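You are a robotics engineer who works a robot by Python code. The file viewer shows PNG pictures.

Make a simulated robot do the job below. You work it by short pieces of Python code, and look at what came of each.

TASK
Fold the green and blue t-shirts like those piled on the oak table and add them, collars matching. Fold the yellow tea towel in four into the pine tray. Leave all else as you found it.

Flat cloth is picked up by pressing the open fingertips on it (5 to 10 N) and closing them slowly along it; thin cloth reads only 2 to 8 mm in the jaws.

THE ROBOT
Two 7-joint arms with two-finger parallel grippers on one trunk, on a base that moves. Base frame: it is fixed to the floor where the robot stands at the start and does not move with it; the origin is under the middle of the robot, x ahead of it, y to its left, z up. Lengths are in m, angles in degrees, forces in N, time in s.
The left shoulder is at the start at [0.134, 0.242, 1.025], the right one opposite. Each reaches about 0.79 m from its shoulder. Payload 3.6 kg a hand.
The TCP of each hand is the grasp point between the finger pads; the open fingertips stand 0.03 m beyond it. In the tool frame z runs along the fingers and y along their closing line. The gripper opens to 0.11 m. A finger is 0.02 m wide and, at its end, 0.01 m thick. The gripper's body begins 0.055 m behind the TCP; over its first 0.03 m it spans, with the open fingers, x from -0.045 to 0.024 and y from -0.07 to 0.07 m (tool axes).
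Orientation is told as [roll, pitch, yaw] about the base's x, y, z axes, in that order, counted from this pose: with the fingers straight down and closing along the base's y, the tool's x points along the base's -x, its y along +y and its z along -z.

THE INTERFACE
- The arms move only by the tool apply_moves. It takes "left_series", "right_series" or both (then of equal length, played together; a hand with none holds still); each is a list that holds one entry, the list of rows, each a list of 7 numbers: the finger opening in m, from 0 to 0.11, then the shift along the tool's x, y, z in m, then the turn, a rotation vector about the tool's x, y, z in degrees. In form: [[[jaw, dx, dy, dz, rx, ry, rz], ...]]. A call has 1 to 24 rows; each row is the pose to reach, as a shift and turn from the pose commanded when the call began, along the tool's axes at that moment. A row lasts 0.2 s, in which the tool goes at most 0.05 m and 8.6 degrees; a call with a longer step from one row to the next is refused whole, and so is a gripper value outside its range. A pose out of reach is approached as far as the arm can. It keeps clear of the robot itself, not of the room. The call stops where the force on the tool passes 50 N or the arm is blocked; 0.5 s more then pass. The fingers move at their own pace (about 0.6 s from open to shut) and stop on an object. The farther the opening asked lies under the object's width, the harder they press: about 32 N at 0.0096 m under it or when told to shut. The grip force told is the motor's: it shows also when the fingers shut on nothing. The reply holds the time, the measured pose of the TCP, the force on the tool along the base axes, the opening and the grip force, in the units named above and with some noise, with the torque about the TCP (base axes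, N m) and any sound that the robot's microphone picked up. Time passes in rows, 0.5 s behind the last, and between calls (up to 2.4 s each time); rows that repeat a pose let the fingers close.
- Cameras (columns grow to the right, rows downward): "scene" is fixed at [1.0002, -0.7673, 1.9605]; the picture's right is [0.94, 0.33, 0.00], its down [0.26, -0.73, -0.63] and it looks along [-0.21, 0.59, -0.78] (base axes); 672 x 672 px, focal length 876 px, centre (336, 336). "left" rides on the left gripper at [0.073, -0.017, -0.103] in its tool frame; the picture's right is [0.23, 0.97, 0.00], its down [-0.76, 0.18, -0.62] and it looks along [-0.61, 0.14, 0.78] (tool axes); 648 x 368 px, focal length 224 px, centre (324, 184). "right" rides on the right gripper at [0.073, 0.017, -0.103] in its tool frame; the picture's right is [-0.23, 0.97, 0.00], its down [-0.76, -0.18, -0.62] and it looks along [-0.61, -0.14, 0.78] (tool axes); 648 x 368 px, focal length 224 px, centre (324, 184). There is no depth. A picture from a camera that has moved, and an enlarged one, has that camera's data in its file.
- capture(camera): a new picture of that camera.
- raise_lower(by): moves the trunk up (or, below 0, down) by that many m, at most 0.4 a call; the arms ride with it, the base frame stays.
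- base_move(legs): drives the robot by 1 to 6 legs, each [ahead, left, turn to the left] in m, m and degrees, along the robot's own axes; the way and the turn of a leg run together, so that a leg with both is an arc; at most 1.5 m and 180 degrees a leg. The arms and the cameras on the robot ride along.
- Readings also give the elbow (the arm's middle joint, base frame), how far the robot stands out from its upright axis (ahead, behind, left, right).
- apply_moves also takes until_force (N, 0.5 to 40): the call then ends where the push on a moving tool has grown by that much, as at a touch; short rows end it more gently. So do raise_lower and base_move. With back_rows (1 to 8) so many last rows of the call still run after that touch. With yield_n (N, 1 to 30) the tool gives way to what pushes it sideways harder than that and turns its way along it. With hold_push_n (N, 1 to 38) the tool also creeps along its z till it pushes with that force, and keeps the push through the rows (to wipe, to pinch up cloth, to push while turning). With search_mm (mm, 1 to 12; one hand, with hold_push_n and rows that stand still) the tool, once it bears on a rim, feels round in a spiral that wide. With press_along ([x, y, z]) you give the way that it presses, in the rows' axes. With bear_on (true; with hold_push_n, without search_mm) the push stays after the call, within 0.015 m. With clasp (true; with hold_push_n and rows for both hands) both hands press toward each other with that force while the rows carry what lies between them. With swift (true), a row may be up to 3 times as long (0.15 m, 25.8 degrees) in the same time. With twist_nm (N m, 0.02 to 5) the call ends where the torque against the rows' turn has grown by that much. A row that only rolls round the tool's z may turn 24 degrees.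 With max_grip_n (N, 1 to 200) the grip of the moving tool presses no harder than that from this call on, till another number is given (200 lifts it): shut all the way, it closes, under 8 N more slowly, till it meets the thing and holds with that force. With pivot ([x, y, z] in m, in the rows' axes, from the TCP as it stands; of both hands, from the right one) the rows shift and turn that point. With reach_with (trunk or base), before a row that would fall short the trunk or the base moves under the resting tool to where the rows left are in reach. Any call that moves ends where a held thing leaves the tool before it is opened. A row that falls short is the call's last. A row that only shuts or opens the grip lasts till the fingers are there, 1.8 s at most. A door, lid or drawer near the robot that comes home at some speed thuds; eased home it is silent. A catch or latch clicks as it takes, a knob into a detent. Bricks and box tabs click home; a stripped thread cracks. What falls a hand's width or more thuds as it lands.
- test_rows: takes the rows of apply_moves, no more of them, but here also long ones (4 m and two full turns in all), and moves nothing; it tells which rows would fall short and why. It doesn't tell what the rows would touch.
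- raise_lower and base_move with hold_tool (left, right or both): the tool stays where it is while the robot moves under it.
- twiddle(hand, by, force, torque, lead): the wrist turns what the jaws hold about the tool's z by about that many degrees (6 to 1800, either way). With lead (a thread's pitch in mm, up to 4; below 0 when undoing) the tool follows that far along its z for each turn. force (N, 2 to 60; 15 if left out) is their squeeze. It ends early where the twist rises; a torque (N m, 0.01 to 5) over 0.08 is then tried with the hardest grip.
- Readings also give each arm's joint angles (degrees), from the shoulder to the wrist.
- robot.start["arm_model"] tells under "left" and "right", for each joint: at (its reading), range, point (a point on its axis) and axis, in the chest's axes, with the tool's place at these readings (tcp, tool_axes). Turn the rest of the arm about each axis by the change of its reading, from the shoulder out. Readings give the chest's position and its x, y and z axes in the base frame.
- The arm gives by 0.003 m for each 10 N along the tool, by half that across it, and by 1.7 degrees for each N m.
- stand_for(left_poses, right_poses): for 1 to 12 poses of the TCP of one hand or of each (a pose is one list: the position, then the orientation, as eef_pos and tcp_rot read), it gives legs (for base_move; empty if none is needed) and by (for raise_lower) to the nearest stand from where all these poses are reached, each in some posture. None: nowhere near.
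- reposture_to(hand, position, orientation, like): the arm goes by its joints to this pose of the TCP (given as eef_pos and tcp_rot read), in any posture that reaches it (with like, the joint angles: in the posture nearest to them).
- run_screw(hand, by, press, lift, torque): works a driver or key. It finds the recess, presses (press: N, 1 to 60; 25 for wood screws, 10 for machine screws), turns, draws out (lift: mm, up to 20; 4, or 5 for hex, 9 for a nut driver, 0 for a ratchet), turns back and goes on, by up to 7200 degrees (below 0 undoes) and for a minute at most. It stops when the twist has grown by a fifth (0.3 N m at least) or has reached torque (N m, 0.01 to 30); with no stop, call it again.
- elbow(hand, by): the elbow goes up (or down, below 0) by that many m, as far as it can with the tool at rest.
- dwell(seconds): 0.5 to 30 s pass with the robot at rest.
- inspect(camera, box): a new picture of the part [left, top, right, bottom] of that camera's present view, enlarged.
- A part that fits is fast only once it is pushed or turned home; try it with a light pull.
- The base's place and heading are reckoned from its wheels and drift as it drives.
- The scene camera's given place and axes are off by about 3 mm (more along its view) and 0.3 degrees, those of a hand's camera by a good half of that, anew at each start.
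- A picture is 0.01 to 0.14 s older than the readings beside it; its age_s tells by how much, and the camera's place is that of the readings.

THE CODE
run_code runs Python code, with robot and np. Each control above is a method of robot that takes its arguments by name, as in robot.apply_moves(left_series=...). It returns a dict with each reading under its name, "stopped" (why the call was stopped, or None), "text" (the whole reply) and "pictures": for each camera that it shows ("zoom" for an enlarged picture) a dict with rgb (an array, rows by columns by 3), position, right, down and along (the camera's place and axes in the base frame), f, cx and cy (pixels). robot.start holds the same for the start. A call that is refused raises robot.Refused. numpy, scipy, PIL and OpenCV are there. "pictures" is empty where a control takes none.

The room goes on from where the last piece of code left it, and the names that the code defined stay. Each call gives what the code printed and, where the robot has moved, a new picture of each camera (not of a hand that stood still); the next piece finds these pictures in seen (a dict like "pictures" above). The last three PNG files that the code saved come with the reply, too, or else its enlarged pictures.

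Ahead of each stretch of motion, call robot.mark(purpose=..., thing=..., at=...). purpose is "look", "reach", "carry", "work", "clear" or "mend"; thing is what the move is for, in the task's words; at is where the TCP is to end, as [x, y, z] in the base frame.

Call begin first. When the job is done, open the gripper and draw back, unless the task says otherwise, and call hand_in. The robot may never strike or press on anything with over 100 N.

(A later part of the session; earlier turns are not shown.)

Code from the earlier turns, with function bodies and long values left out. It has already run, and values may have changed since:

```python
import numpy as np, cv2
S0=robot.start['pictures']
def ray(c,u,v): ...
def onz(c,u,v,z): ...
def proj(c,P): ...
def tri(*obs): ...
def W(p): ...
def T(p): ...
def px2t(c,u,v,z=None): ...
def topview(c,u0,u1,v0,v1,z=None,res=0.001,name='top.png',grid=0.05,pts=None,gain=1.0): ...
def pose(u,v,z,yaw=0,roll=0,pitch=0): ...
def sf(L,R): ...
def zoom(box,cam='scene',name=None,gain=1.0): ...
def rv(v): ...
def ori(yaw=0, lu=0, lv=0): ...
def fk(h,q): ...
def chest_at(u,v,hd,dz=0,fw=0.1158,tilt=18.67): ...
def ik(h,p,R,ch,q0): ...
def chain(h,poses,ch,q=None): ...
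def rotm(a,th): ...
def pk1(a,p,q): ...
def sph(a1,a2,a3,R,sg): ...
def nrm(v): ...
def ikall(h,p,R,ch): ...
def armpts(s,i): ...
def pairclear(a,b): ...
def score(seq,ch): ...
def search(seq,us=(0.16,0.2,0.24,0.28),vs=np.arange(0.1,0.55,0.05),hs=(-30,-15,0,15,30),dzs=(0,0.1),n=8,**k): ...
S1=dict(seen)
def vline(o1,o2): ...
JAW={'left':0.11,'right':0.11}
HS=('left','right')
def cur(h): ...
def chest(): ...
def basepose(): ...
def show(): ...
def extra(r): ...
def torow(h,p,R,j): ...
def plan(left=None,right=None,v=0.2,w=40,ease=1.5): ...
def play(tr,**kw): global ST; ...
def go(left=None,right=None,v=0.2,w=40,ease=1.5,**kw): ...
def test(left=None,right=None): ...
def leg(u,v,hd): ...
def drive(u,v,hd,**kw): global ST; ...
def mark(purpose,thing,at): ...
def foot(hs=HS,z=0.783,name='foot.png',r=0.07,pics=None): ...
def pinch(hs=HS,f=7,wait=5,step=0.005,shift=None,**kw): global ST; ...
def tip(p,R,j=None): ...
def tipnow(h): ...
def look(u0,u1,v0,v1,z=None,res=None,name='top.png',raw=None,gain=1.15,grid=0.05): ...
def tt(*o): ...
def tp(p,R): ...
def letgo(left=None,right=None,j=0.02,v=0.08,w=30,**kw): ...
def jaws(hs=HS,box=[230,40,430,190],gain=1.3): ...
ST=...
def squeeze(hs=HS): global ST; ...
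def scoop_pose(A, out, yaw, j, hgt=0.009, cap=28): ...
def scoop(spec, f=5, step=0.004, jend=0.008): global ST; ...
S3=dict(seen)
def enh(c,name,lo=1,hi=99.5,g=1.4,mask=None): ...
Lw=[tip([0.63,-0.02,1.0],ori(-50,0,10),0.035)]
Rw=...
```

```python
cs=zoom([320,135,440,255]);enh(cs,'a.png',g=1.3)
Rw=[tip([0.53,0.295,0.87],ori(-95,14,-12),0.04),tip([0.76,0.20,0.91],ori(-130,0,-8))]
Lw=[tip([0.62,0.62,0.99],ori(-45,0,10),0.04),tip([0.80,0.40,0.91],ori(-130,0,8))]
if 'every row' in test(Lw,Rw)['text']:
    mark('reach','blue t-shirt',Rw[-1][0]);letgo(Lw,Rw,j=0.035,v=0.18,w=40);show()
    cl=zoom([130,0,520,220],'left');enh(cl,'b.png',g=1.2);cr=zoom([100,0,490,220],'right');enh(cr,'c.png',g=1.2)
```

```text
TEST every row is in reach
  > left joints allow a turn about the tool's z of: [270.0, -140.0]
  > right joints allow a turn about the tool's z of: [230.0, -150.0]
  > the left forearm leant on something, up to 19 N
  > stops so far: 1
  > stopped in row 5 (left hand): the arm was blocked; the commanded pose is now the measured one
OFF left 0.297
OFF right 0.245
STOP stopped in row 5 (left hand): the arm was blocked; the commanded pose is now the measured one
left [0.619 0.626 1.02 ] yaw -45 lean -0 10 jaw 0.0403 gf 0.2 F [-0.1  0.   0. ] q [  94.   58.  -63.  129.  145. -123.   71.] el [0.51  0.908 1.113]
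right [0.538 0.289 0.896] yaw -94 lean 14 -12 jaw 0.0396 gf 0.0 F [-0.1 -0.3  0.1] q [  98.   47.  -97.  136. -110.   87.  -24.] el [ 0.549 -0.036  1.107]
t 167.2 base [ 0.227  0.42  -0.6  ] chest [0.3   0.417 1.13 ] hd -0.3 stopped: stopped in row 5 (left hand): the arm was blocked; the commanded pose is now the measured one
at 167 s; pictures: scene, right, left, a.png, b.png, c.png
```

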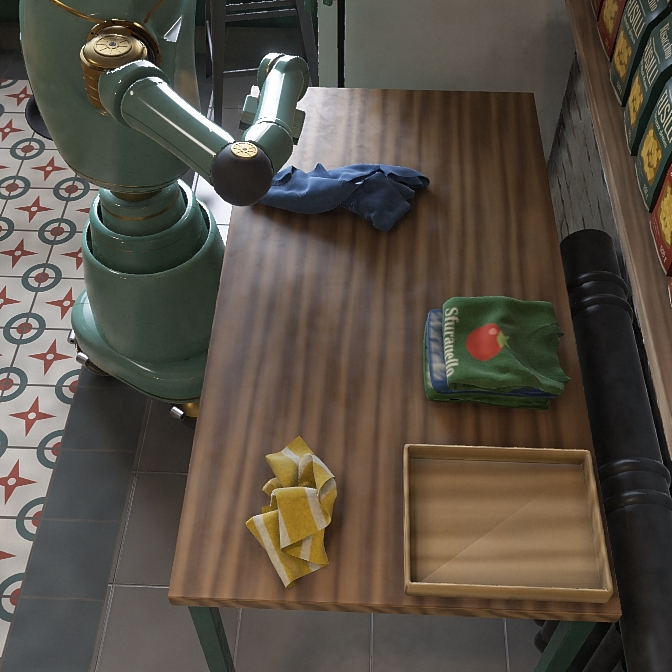

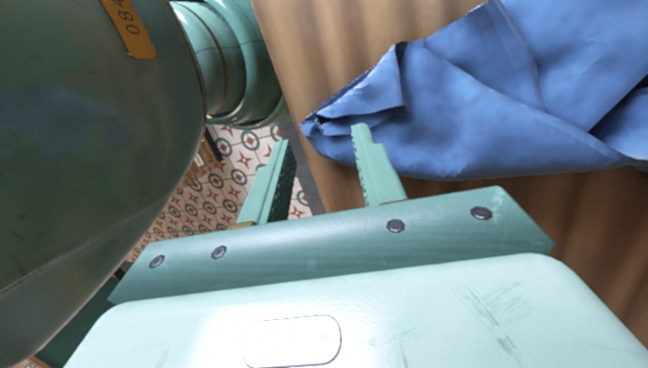

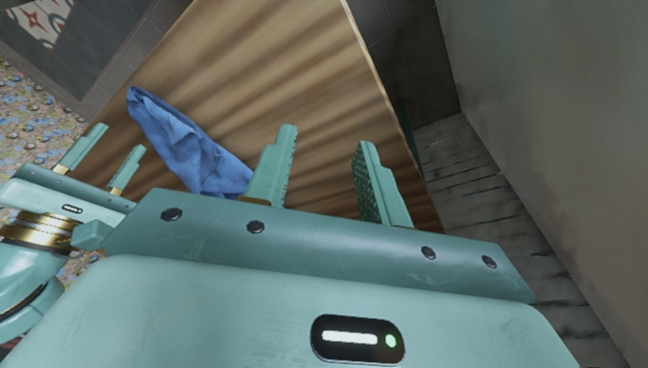

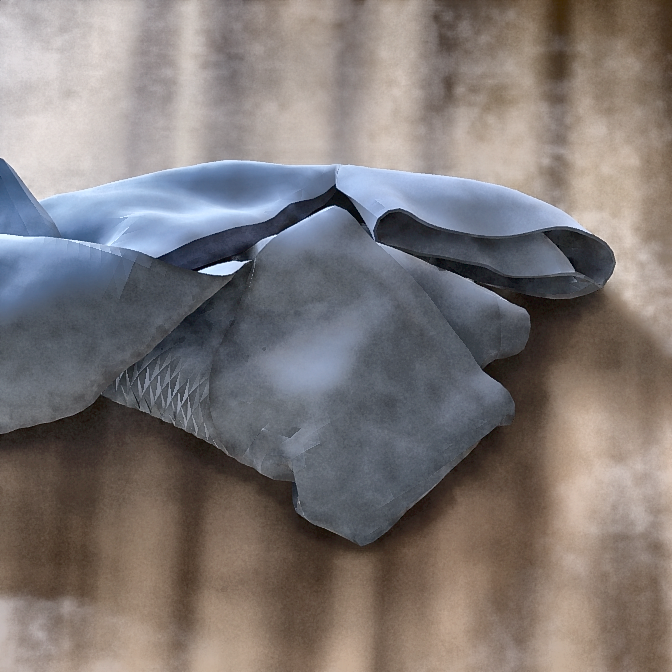

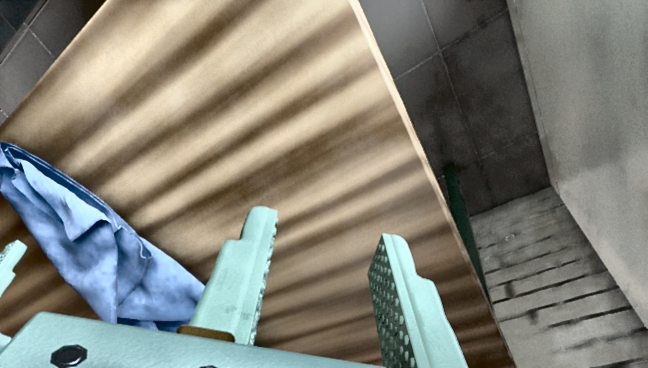

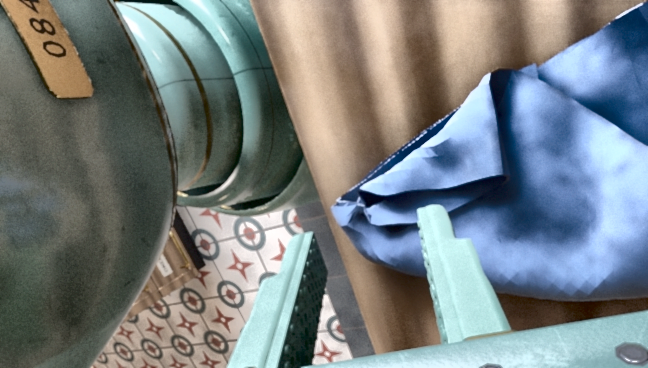

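```python
mark('mend','blue t-shirt',[0.76,0.2,0.94])
drive(0.205,0.28,0);show()
JAW.update(left=0.04,right=0.04)
Rw=[tip([0.62,0.17,0.89],ori(-105,8,-10),0.04),tip([0.77,0.20,0.91],ori(-130,0,-8))]
Lw=[tip([0.64,0.44,0.97],ori(-65,0,10),0.04),tip([0.80,0.39,0.91],ori(-130,0,8))]
if not ST['stopped'] and 'every row' in test(Lw,Rw)['text']:
    mark('reach','blue t-shirt',Rw[-1][0]);go(Lw,Rw,v=0.18,w=40);show()
    cl=zoom([130,0,520,220],'left');enh(cl,'b.png',g=1.2);cr=zoom([100,0,490,220],'right');enh(cr,'c.png',g=1.2)
    zoom([280,0,420,140],name='a.png')
```

```text
> the left forearm leant on something, up to 7 N
  > stops so far: 1
left [0.598 0.489 1.02 ] yaw -44 lean -0 10 jaw 0.0403 gf 0.1 F [ 0.2  0.1 -0.1] q [  94.   58.  -63.  129.  145. -123.   71.] el [0.483 0.771 1.113]
right [0.52  0.151 0.896] yaw -93 lean 14 -12 jaw 0.0396 gf 0.1 F [ 0.1 -0.3  0.1] q [  98.   47.  -97.  136. -110.   87.  -24.] el [ 0.535 -0.173  1.107]
t 169.0 base [0.208 0.277 0.4  ] chest [0.281 0.276 1.13 ] hd 0.4 stopped: None
TEST every row is in reach
  > left joints allow a turn about the tool's z of: [150.0, -220.0]
  > right joints allow a turn about the tool's z of: [210.0, -150.0]
  > stops so far: 1
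left [0.8   0.394 0.94 ] yaw -130 lean 0 8 jaw 0.0403 gf 0.0 F [0.  0.1 0.2] q [  78.   16.  -48.   75.  117. -140.  -31.] el [0.586 0.584 1.024]
right [0.771 0.196 0.94 ] yaw -130 lean 0 -8 jaw 0.0396 gf 0.0 F [ 0.1 -0.1  0.1] q [ 105.   24.  -95.   83. -111.   96.  -20.] el [ 0.598 -0.064  1.143]
t 172.2 base [0.208 0.277 0.5  ] chest [0.28  0.277 1.13 ] hd 0.5 stopped: None
at 172 s; pictures: scene, right, left, b.png, c.png, a.png
```

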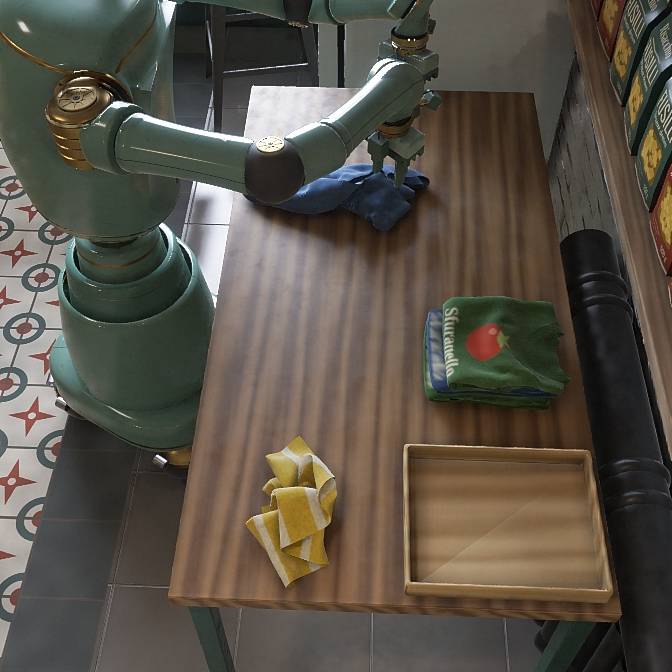

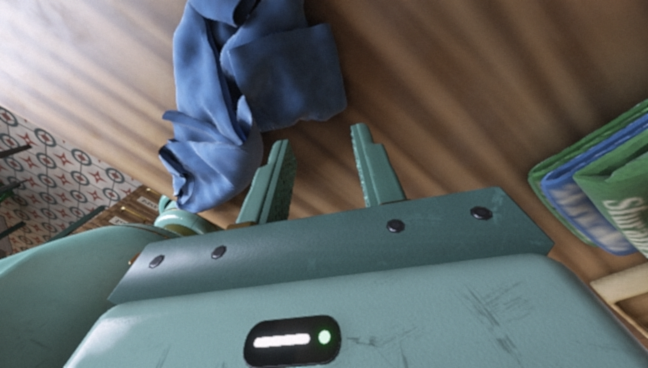

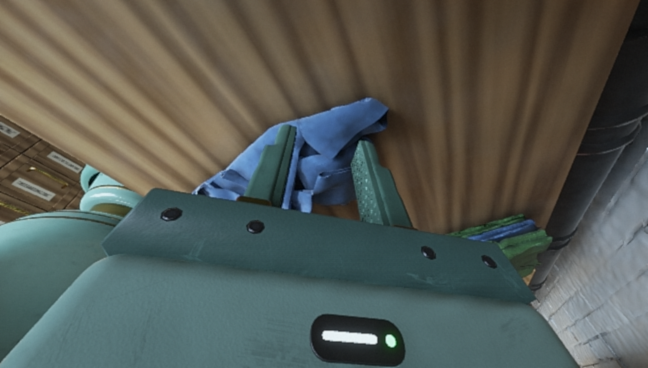

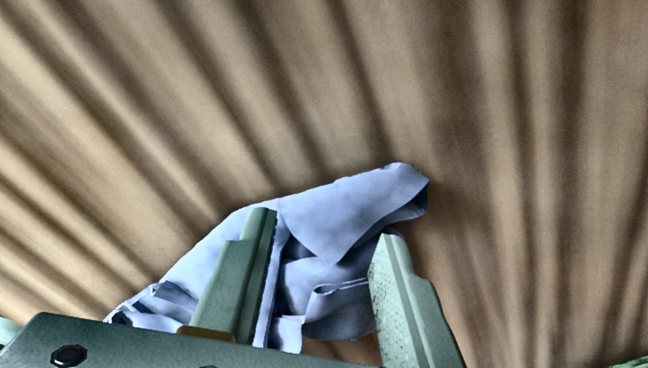

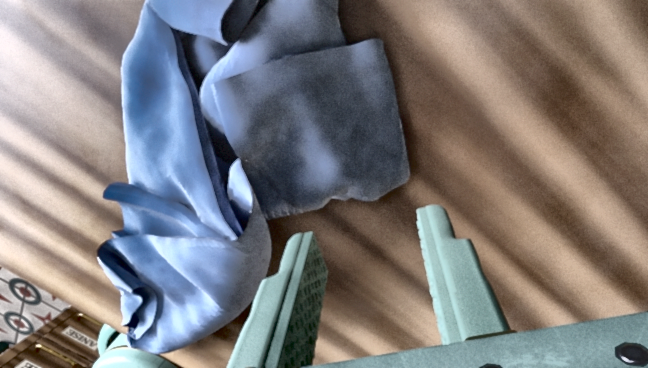

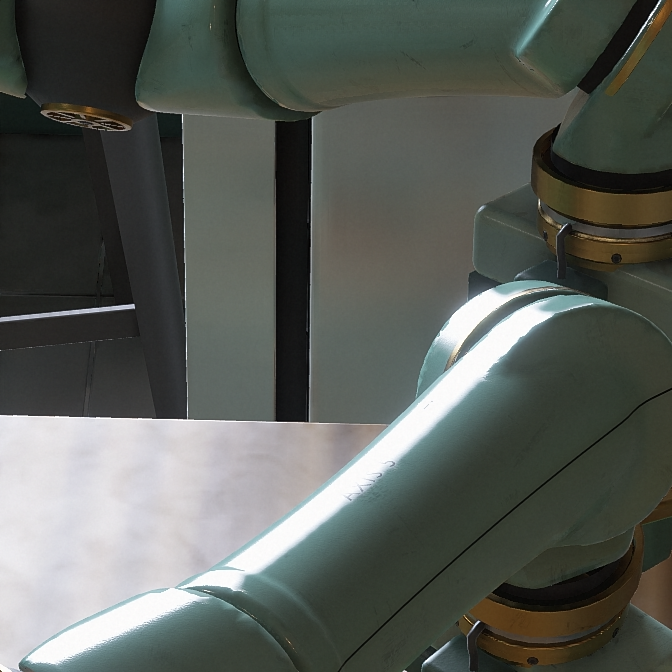

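```python
outR=[0.94,-0.34]
Rw=[scoop_pose([0.803,0.257,0.835],outR,-110,0.034,0.005,15)]
Lw=[tip([0.85,0.42,0.88],ori(-100,0,20),0.04)]
if 'every row' in test(Lw,Rw)['text']:
    go(Lw,Rw,v=0.12);show();foot(['right'],z=0.793,r=0.08)
    cr=zoom([170,0,450,170],'right');enh(cr,'c.png',g=1.2);cl=zoom([170,30,450,200],'left');enh(cl,'b.png',g=1.2)
```

```text
TEST every row is in reach
  > left joints allow a turn about the tool's z of: [140.0, -210.0]
  > right joints allow a turn about the tool's z of: [240.0, -110.0]
  > stops so far: 1
left [0.85  0.43  0.909] yaw -100 lean -0 20 jaw 0.0403 gf 0.1 F [-0.2  0.2 -0.3] q [  76.   15.  -39.   58.  106. -124.  -29.] el [0.582 0.586 1.015]
right [0.822 0.25  0.863] yaw -110 lean 6 -2 jaw 0.0336 gf 0.2 F [-0.1 -0.1 -0.1] q [  98.   -2. -103.   40. -107.   99.  -60.] el [0.611 0.077 1.102]
t 174.3 base [0.208 0.277 0.5  ] chest [0.281 0.277 1.13 ] hd 0.5 stopped: None
at 174 s; pictures: scene, right, left, foot.png, c.png, b.png
```

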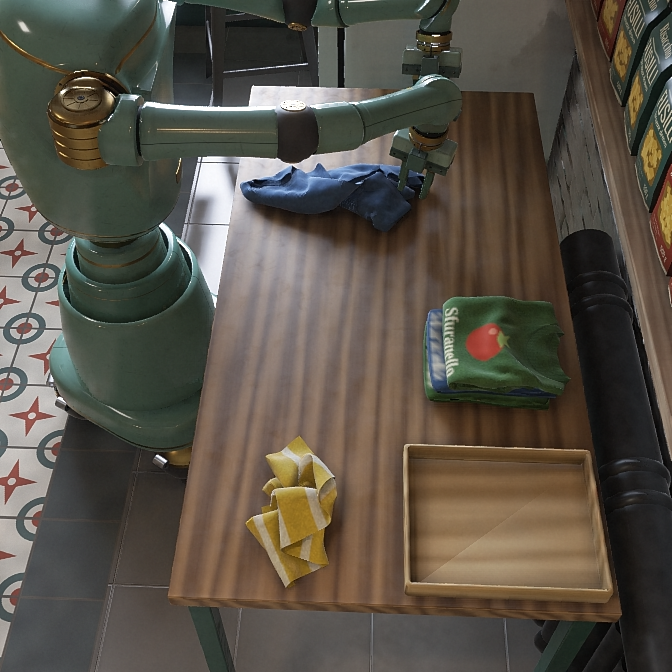

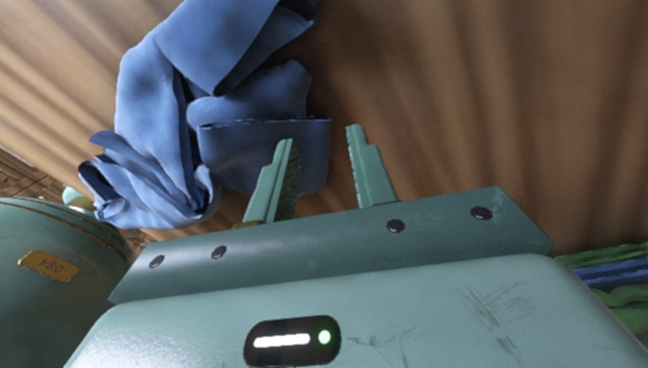

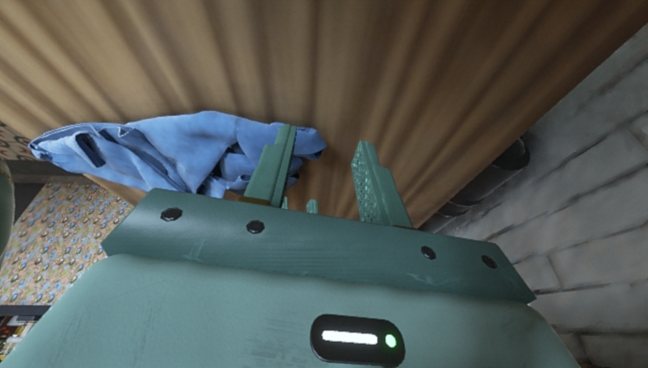

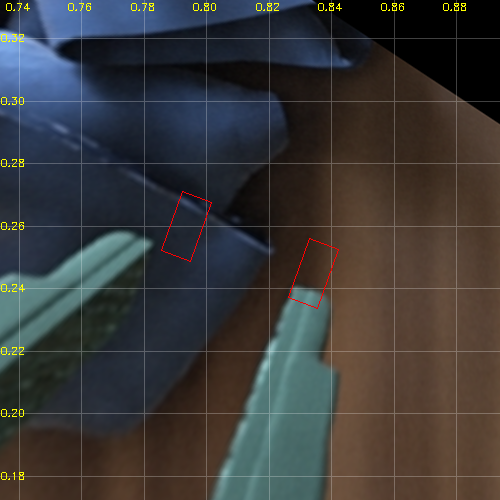

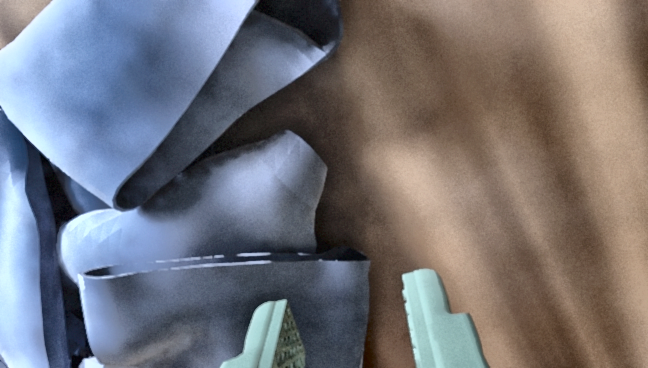

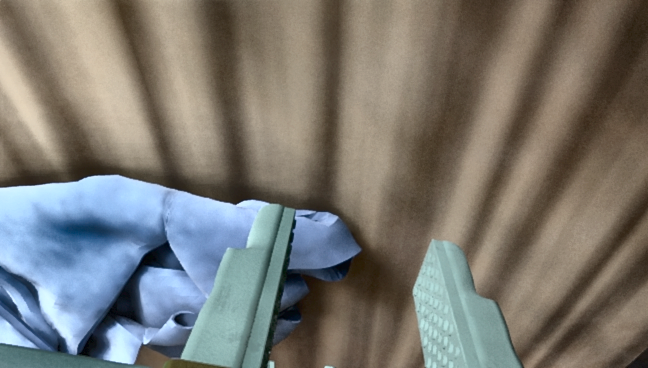

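```python
outR=[0.81,-0.587];A=[0.796,0.251]
Rw=[scoop_pose(A+[0.83],outR,y,0.03,0.003,12) for y in (-175,-240,-306)]+[scoop_pose(A+[0.788],outR,-306,0.028,0.003,12)]
if 'every row' in test(None,Rw+[scoop_pose(A+[0.78],outR,-306,0.008,0.003,12)])['text']:
    mark('reach','blue t-shirt',Rw[-1][0])
    go(None,Rw,v=0.08,w=42)
    scoop({'right':(outR,-306,0.003,12)});jaws(['right'],box=[170,0,450,190])
```

```text
TEST right hand would fall short: row 3, 4, 5 (row 3: joint 7 at its end (1 is at the shoulder); short by 0.002 m and 41.0 degrees; another posture of the arm reaches the last pose; with reach_with the robot looks for a place from which the rows are in reach)
at 174 s; pictures: scene
```

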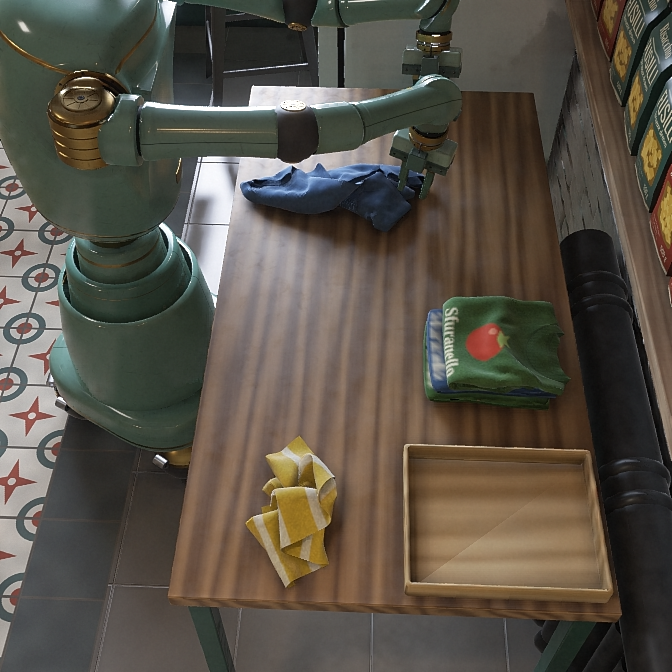

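```python
def unwrap(rows):
    prev=np.zeros(3)
    for r in rows:
        v=np.array(r[4:]);n=np.linalg.norm(v)
        if n>1e-6:
            alt=v*(n-360)/n
            if np.linalg.norm(alt-prev)<np.linalg.norm(v-prev): v=alt
        r[4:]=list(v);prev=v
    return rows
def test(left=None,right=None):
    a={}
    for h,x in zip(HS,(left,right)):
        if x:
            p,R=cur(h);rows=[]
            for q in x:
                p=p if q[0] is None else q[0];R=R if len(q)<2 or q[1] is None else q[1]
                rows.append(torow(h,p,R,JAW[h] if len(q)<3 or q[2] is None else q[2]))
            a[h+'_series']=[unwrap(rows)]
    r=robot.test_rows(**a);print('TEST',r['text']);return r
def ok(left=None,right=None): return 'every row' in test(left,right)['text']
def extra(r):
    for l in r['text'].split('\n'):
        if not l.startswith(('clock','left_','right_','trunk travel','robot x','stands out','chest ','left joints allow','right joints allow','stops so far')): print('  >',l)
def play(tr,**kw):
    global ST
    n=len(next(iter(tr.values())));nc=int(np.ceil(n/24));per=int(np.ceil(n/nc))
    for i in range(0,n,per):
        a={h+'_series':[unwrap([torow(h,*x) for x in t[i:i+per]])] for h,t in tr.items()}
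        ST=robot.apply_moves(**a,**kw);extra(ST)
        bad=False
        for h,t in tr.items():
            x=t[i:i+per][-1];JAW[h]=x[2];e=np.linalg.norm(cur(h)[0]-x[0])
            if e>0.008 and 'hold_push_n' not in kw: print('OFF',h,round(e,3));bad=True
        if ST['stopped'] or bad: print('STOP',ST['stopped']);return False
    return True
if ok(None,Rw+[scoop_pose(A+[0.78],outR,-306,0.008,0.003,12)]):
    mark('reach','blue t-shirt',Rw[-1][0])
    go(None,Rw,v=0.08,w=42)
    scoop({'right':(outR,-306,0.003,12)});jaws(['right'],box=[170,0,450,190])
```

```text
TEST every row is in reach
left [0.85  0.43  0.909] yaw -100 lean -0 20 jaw 0.0403 gf 0.0 F [0.  0.1 0.1] q [  76.   15.  -39.   58.  106. -124.  -29.] el [0.582 0.586 1.015]
right [0.803 0.246 0.813] yaw 54 lean 9 -6 jaw 0.0024 gf 29.0 F [ 1.1 -1.1  4.4] q [  87.    3.  -87.   45. -122.  100.  137.] el [0.604 0.053 1.05 ]
t 183.1 base [0.208 0.277 0.5  ] chest [0.28  0.277 1.13 ] hd 0.5 stopped: None
at 183 s; pictures: scene, right, jaws.png
```

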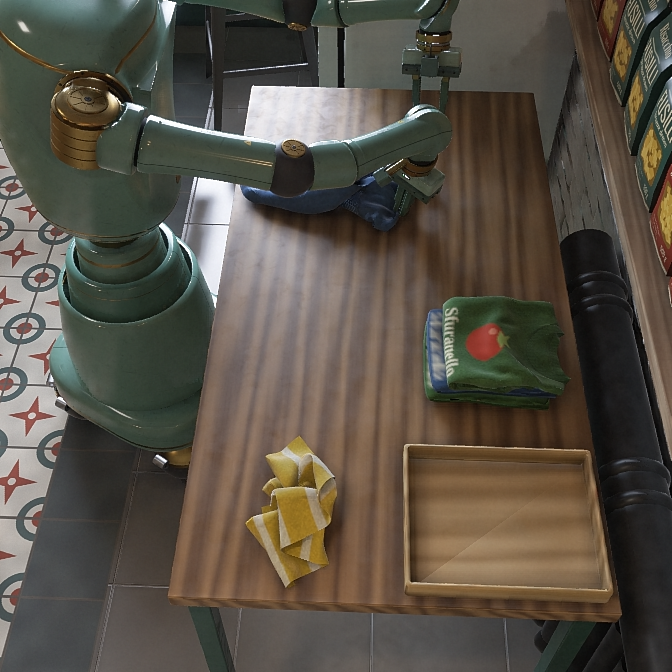

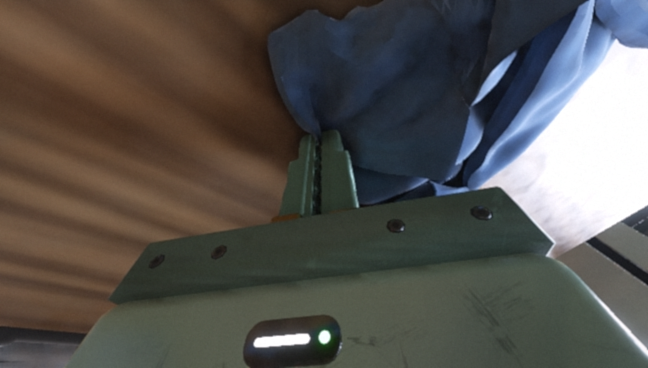

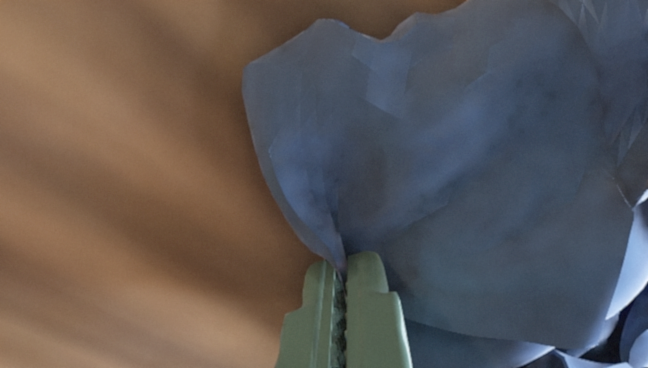

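```python
outL=[0.766,0.643]
Rw=[tip([0.785,0.215,0.85],ori(-255,3,-8)),tip([0.79,0.14,0.85],ori(-185,0,-15))]
Lw=[tip([0.85,0.42,0.88],ori(-85,0,15),0.03),scoop_pose([0.835,0.325,0.845],outL,-50,0.03,0.002,8)]
if ok(Lw,Rw):
    mark('work','blue t-shirt',Rw[-1][0]);go(Lw,Rw,v=0.1,w=42);show();foot(['left'],z=0.795,r=0.08)
    cs=zoom([330,140,450,260]);enh(cs,'a.png',g=1.3)
```

```text
TEST every row is in reach
left [0.847 0.336 0.874] yaw -50 lean 3 2 jaw 0.0312 gf 0.1 F [0.1 0.2 0.2] q [  85.   -4.  -54.   36.   94. -120.   23.] el [0.599 0.476 1.053]
right [0.79  0.132 0.877] yaw 174 lean 0 -15 jaw 0.0024 gf 28.7 F [ 0.   0.1 -0.1] q [  95.   34.  -92.   81. -109.   86.   26.] el [ 0.577 -0.111  1.095]
t 186.7 base [0.208 0.277 0.5  ] chest [0.281 0.277 1.13 ] hd 0.5 stopped: None
at 187 s; pictures: scene, right, left, foot.png, a.png
```

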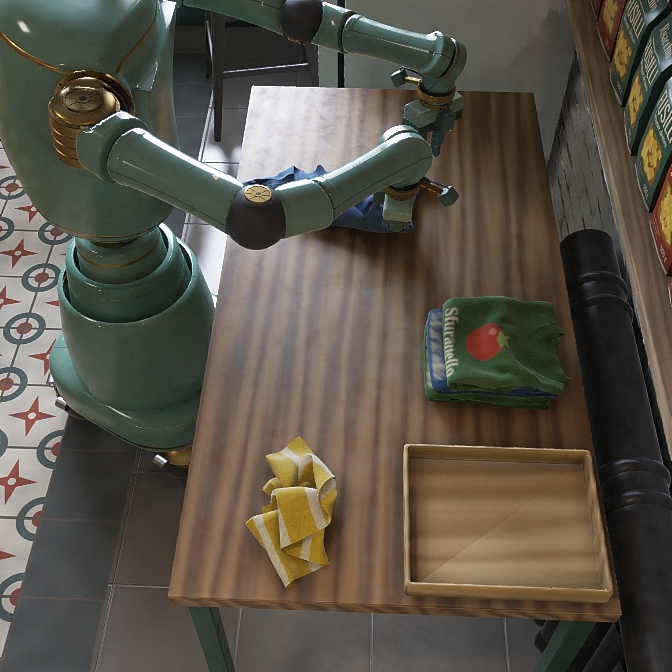

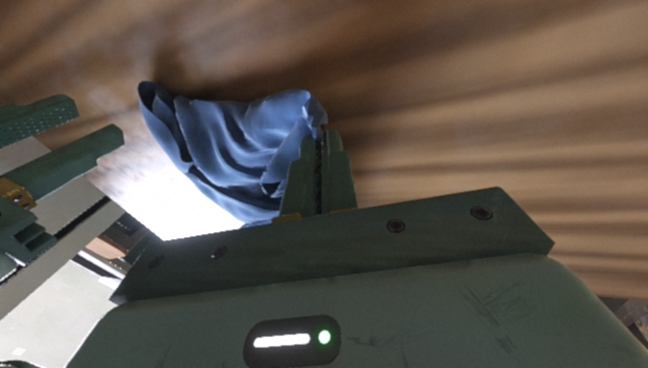

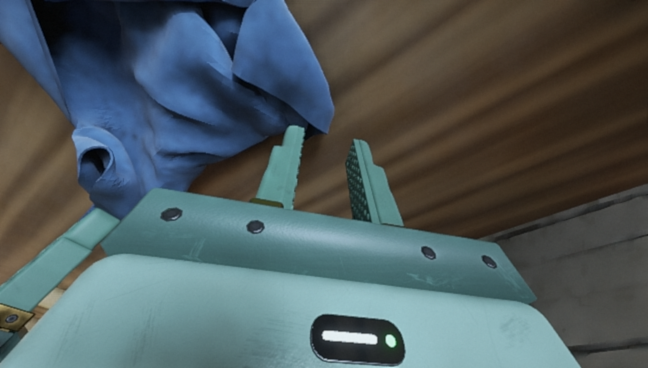

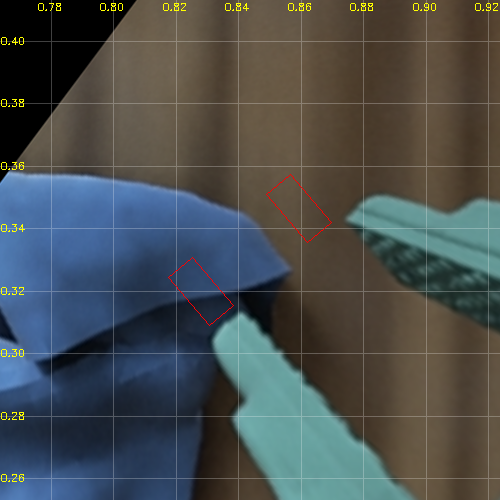

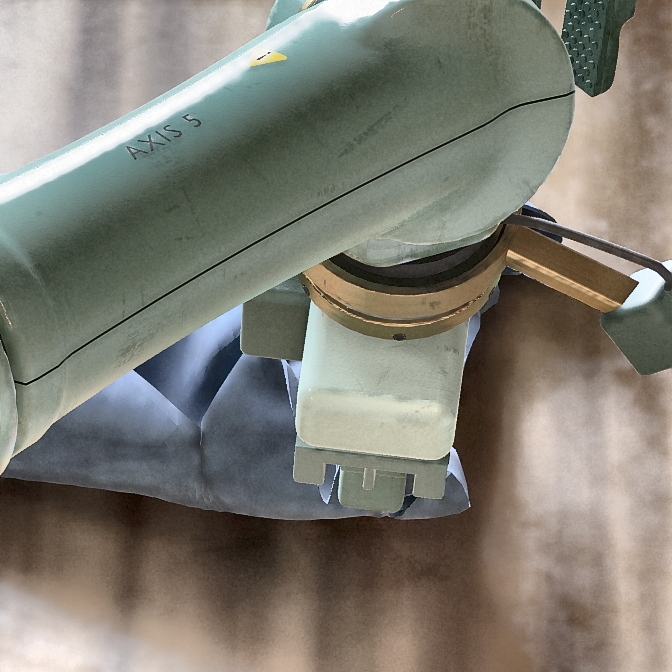

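```python
Lw=[tip([0.846,0.329,0.825],ori(-65),0.036),tip([0.846,0.329,0.786],ori(-65),0.036)]
mark('reach','blue t-shirt',Lw[-1][0]);go(Lw,None,v=0.08)
def close(hs=HS,step=0.008):
    global ST
    n=int(np.ceil(max(JAW[h] for h in hs)/step));a={}
    for h in hs:
        a[h+'_series']=[[[j if j>0.0121 else 0.0,0,0,0,0,0,0] for j in list(np.linspace(JAW[h],0,n+1)[1:])+[0]]];JAW[h]=0.0
    ST=robot.apply_moves(**a);extra(ST);show()
close(['left']);jaws(['left'],box=[170,0,450,190])
```

```text
left [0.847 0.329 0.817] yaw -65 lean 0 0 jaw 0.0024 gf 32.2 F [-0.3  0.1  0.5] q [  81.   -6.  -57.   32.   85. -108.    1.] el [0.59  0.463 1.031]
right [0.79  0.132 0.878] yaw 175 lean 0 -15 jaw 0.0024 gf 28.3 F [-0.  -0.1 -0.1] q [  95.   34.  -92.   81. -109.   87.   26.] el [ 0.577 -0.111  1.095]
t 191.2 base [0.208 0.277 0.5  ] chest [0.28  0.277 1.13 ] hd 0.5 stopped: None
at 191 s; pictures: scene, left, jaws.png
```

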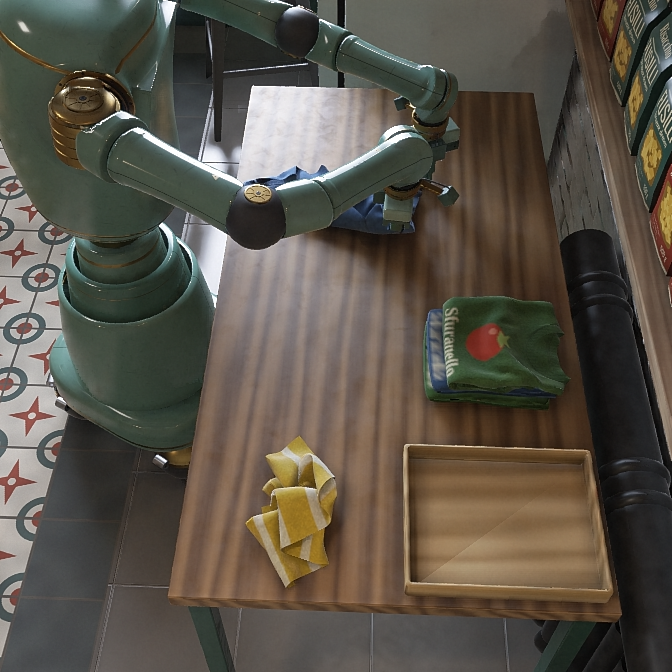

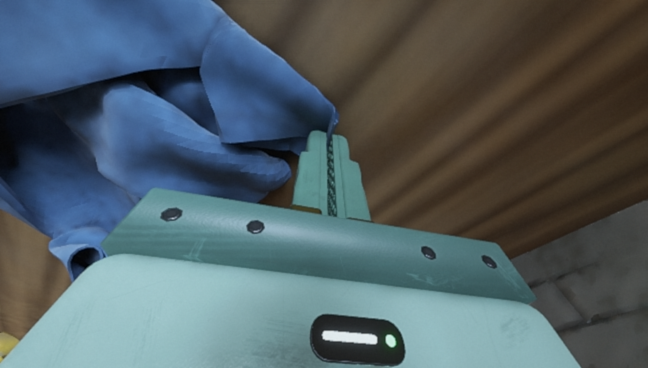

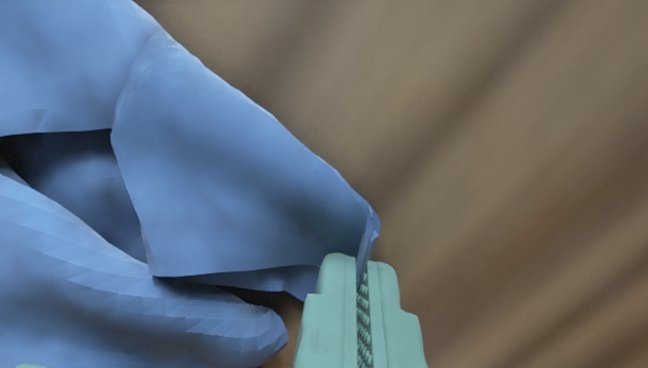

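```python
Lw=[tip([0.82,0.35,0.87],ori(-115,0,8)),tip([0.78,0.41,0.98],ori(-190,-5,12)),tip([0.74,0.48,1.2],ori(-265,-20,12))]
Rw=[tip([0.79,0.13,0.87],ori(-170,0,-15)),tip([0.78,0.10,0.98],ori(-135,-5,-12)),tip([0.74,0.06,1.2],ori(-95,-20,-12))]
if ok(Lw,Rw):
    mark('work','blue t-shirt',Rw[-1][0]);go(Lw,Rw,v=0.16,w=42);show()
    cs=zoom([230,0,530,300]);enh(cs,'a.png',g=1.2)
```

```text
TEST every row is in reach
left [0.728 0.486 1.227] yaw 97 lean -20 12 jaw 0.0022 gf 31.8 F [-0.2 -0.  -0.5] q [ 116.   39.  -55.   92.  151. -144. -152.] el [0.542 0.699 1.202]
right [0.729 0.054 1.227] yaw -97 lean -20 -12 jaw 0.0024 gf 28.6 F [ 0.2  0.  -0.4] q [ 141.   47.  -93.   93. -105.  112.  -72.] el [ 0.485 -0.172  1.272]
t 197.5 base [0.208 0.277 0.5  ] chest [0.281 0.277 1.128] hd 0.5 stopped: None
at 198 s; pictures: scene, right, left, a.png
```

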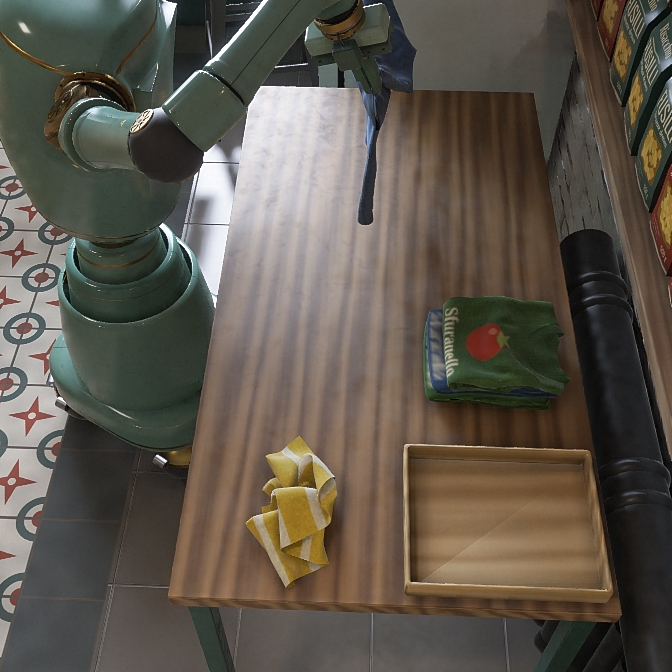

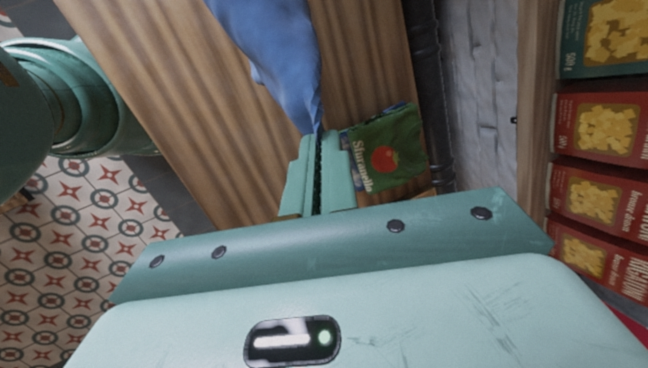

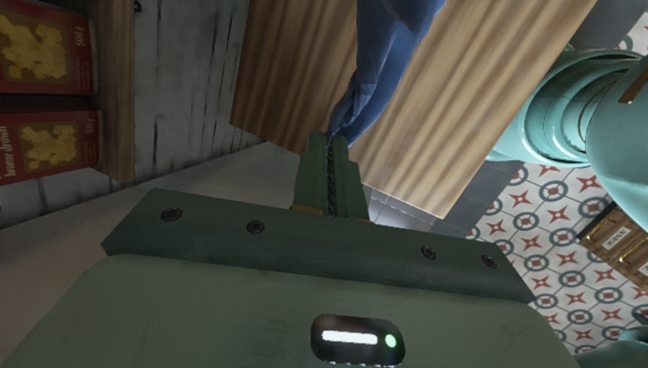

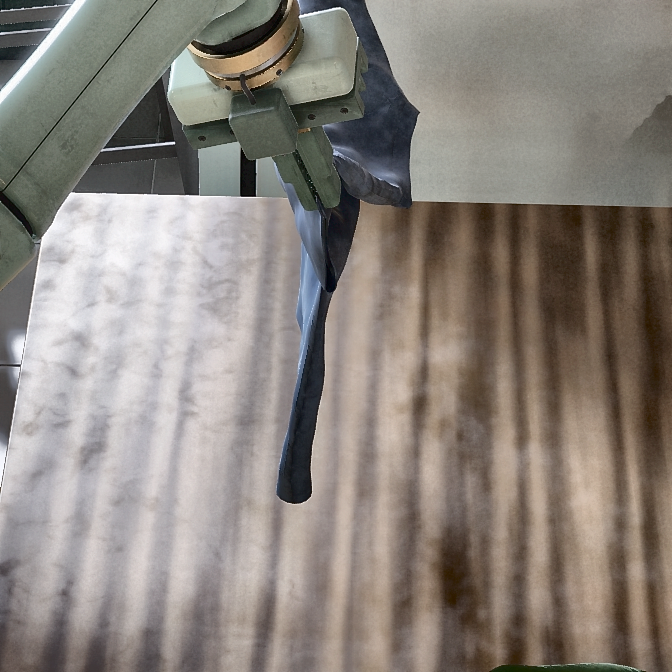

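```python
vc=0.285
def two(arc,yl,yr,vc):
    return [tip([u,vc+d,z],ori(yl+dy,lu,lv)) for u,d,z,lu,lv,dy in arc],[tip([u,vc-d,z],ori(yr-dy,lu,-lv)) for u,d,z,lu,lv,dy in arc]
arc=[(0.54,0.22,1.17,-5,12,5)]
arc2=[(0.62,0.222,1.11,-3,12,8),(0.74,0.224,1.02,0,12,12),(0.83,0.226,0.945,0,12,18),(0.885,0.228,0.885,-3,12,22)]
if ok(*two(arc+arc2,-265,-95,vc)):
    mark('work','blue t-shirt',[0.885,0.05,0.83])
    go(*two(arc,-265,-95,vc),v=0.13);go(*two(arc2,-265,-95,vc),v=0.14);show()
    cs=look(0.45,1.05,-0.02,0.6,raw='a.png',gain=1.3)
```

```text
TEST left hand would fall short: row 1, 2, 5 (row 1: joint 5 at its end (1 is at the shoulder); short by 0.079 m and 7.0 degrees; another posture of the arm reaches the last pose; with reach_with the robot looks for a place from which the rows are in reach)
at 199 s; pictures: scene
```

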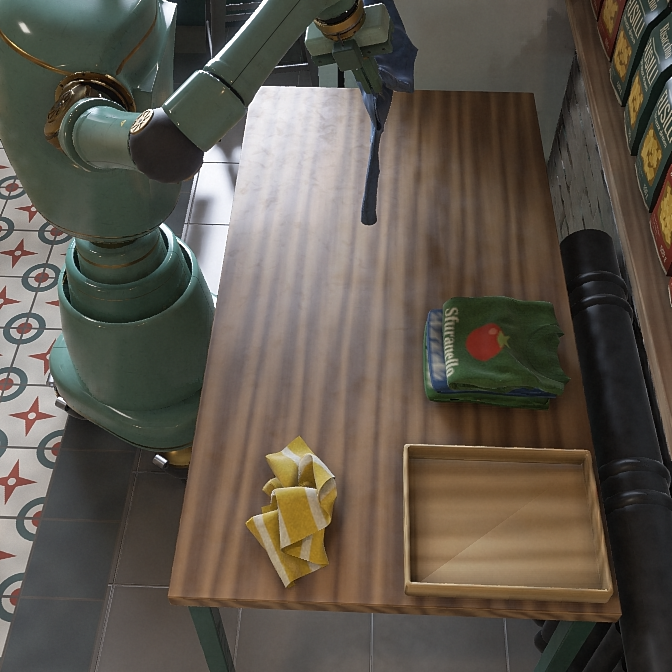

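```python
for p in [(115,182),(60,240),(0,305)]: print(px2t(S3['left'],*p,0))
for p in [(0,262),(100,250)]: print(px2t(S0['right'],*p,0))
topview(S3['left'],-1.5,0.6,-0.8,1.3,z=0,res=0.003,grid=0.2,name='a.png');topview(S1['right'],-1.5,0.6,-0.8,1.3,z=0,res=0.003,grid=0.2,name='b.png');topview(S1['scene'],-1.0,0.6,-0.3,1.3,z=0,res=0.003,grid=0.2,name='c.png')
ok(*two([(0.70,0.22,1.17,-18,12,5),(0.69,0.224,0.95,0,12,15)],-265,-95,vc))
```

```text
[-0.551  0.752  0.   ]
[-1.443  1.069  0.   ]
[-3.198  1.682  0.   ]
[ 0.357 -3.486  0.   ]
[ 0.691 -2.566  0.   ]
TEST every row is in reach
at 199 s; pictures: scene, a.png, b.png, c.png
```

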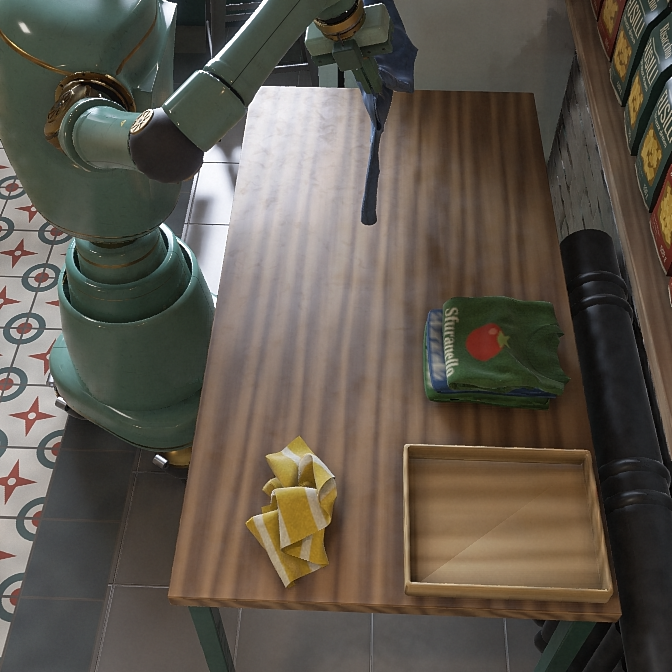

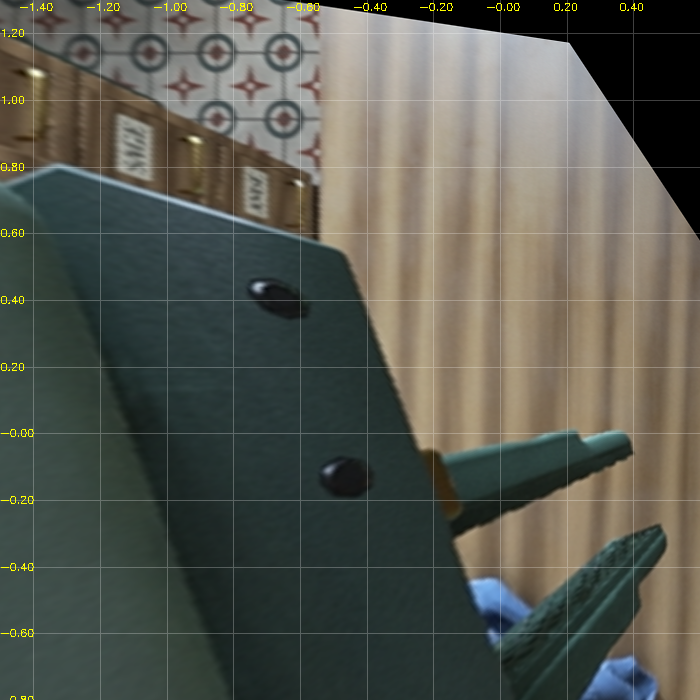

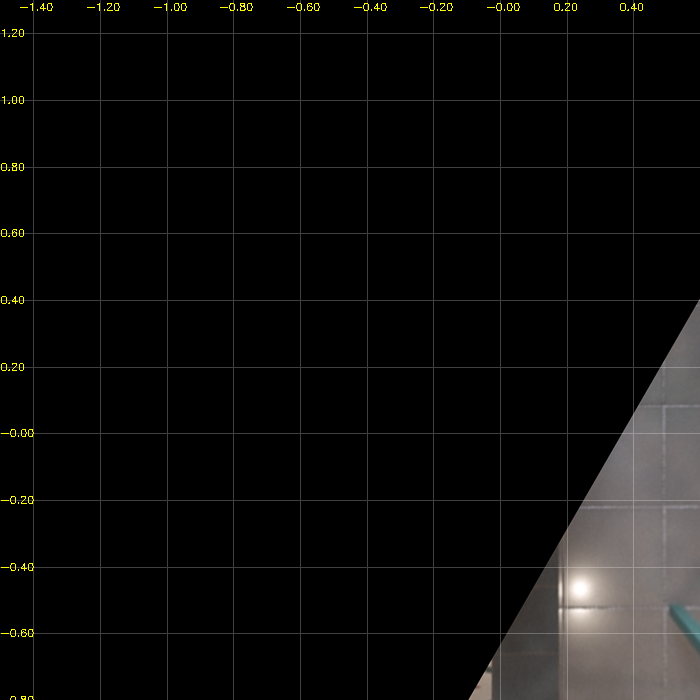

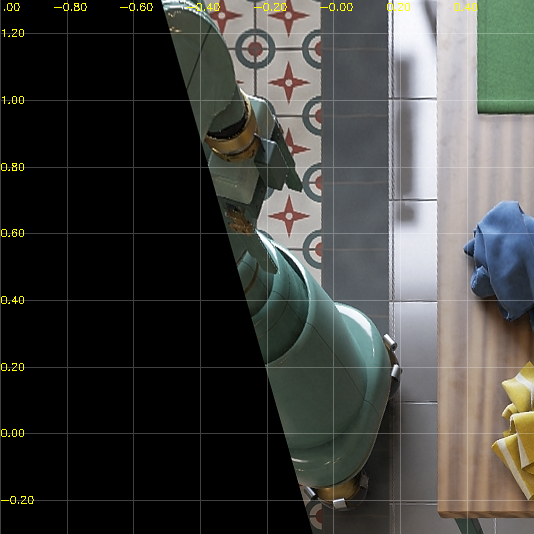

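```python
cl=zoom([500,150,648,300],'left',name='a.png',gain=1.4)
Lc=robot.capture(camera='left')['pictures']['left']
topview(Lc,-1.2,0.6,-0.3,1.3,z=0,res=0.0025,grid=0.1,name='b.png',gain=1.3)
tt((S3['left'],100,228),(Lc,628,243));tt((S3['left'],62,257),(Lc,628,243));
```

```text
[-0.244  0.546  0.455] [-4.2 -6.2 14.2 -1.2]
[-0.004  0.497  0.695] [-12.  -13.   30.2  -4.3]
at 199 s; pictures: a.png, b.png
```

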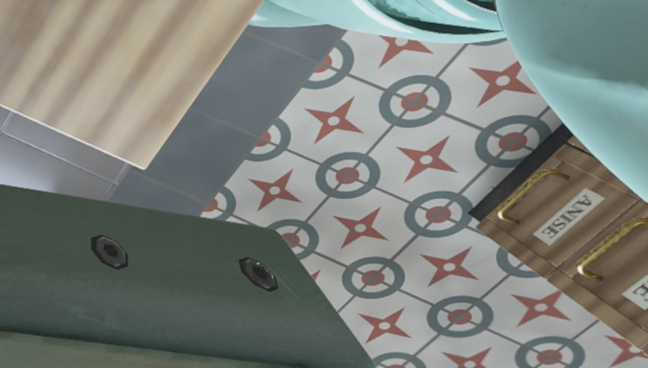

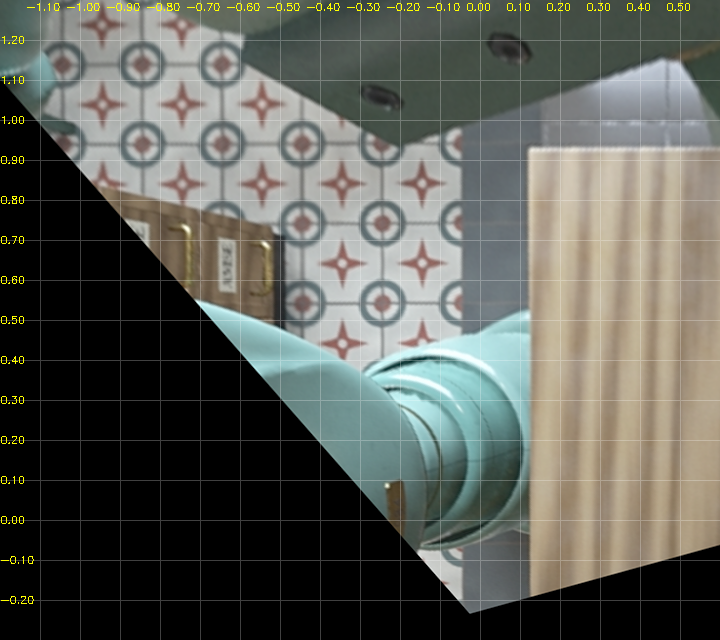

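```python
print(ST['stands out'])
mark('work','blue t-shirt',[0.885,0.05,0.83])
if drive(-0.04,0.285,0):
    show()
    a=two([(0.455,0.22,1.17,-18,12,5),(0.45,0.224,0.97,0,12,15)],-265,-95,vc)
    if ok(*a) and go(*a,v=0.15):
        drive(0.28,0.285,0);show()
        cs=look(0.45,1.05,-0.02,0.6,raw='a.png',gain=1.3)
```

```text
[0.56, 0.31, 0.5, 0.52]
left [0.485 0.489 1.227] yaw 97 lean -20 12 jaw 0.0022 gf 32.4 F [-0.1 -0.1 -0.6] q [ 116.   39.  -55.   92.  151. -144. -152.] el [0.302 0.703 1.202]
right [0.483 0.056 1.227] yaw -98 lean -20 -12 jaw 0.0024 gf 28.8 F [ 0.1  0.3 -0.3] q [ 141.   47.  -93.   93. -105.  112.  -72.] el [ 0.236 -0.167  1.272]
t 201.6 base [-0.038  0.285 -0.1  ] chest [0.037 0.284 1.128] hd -0.0 stopped: None
TEST every row is in reach
left [0.763 0.516 0.999] yaw 110 lean 0 12 jaw 0.0022 gf 31.9 F [ 0.  -0.2 -0.3] q [  86.   51.  -57.  108.  139. -128. -149.] el [0.579 0.754 1.08 ]
right [0.764 0.056 0.999] yaw -109 lean 0 -12 jaw 0.0024 gf 29.0 F [ 0.1  0.2 -0.1] q [ 116.   55.  -96.  108. -104.  100.  -48.] el [ 0.567 -0.196  1.17 ]
t 209.0 base [0.276 0.285 0.   ] chest [0.351 0.284 1.128] hd 0.1 stopped: None
at 209 s; pictures: scene, right, left, a.png, top.png
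```

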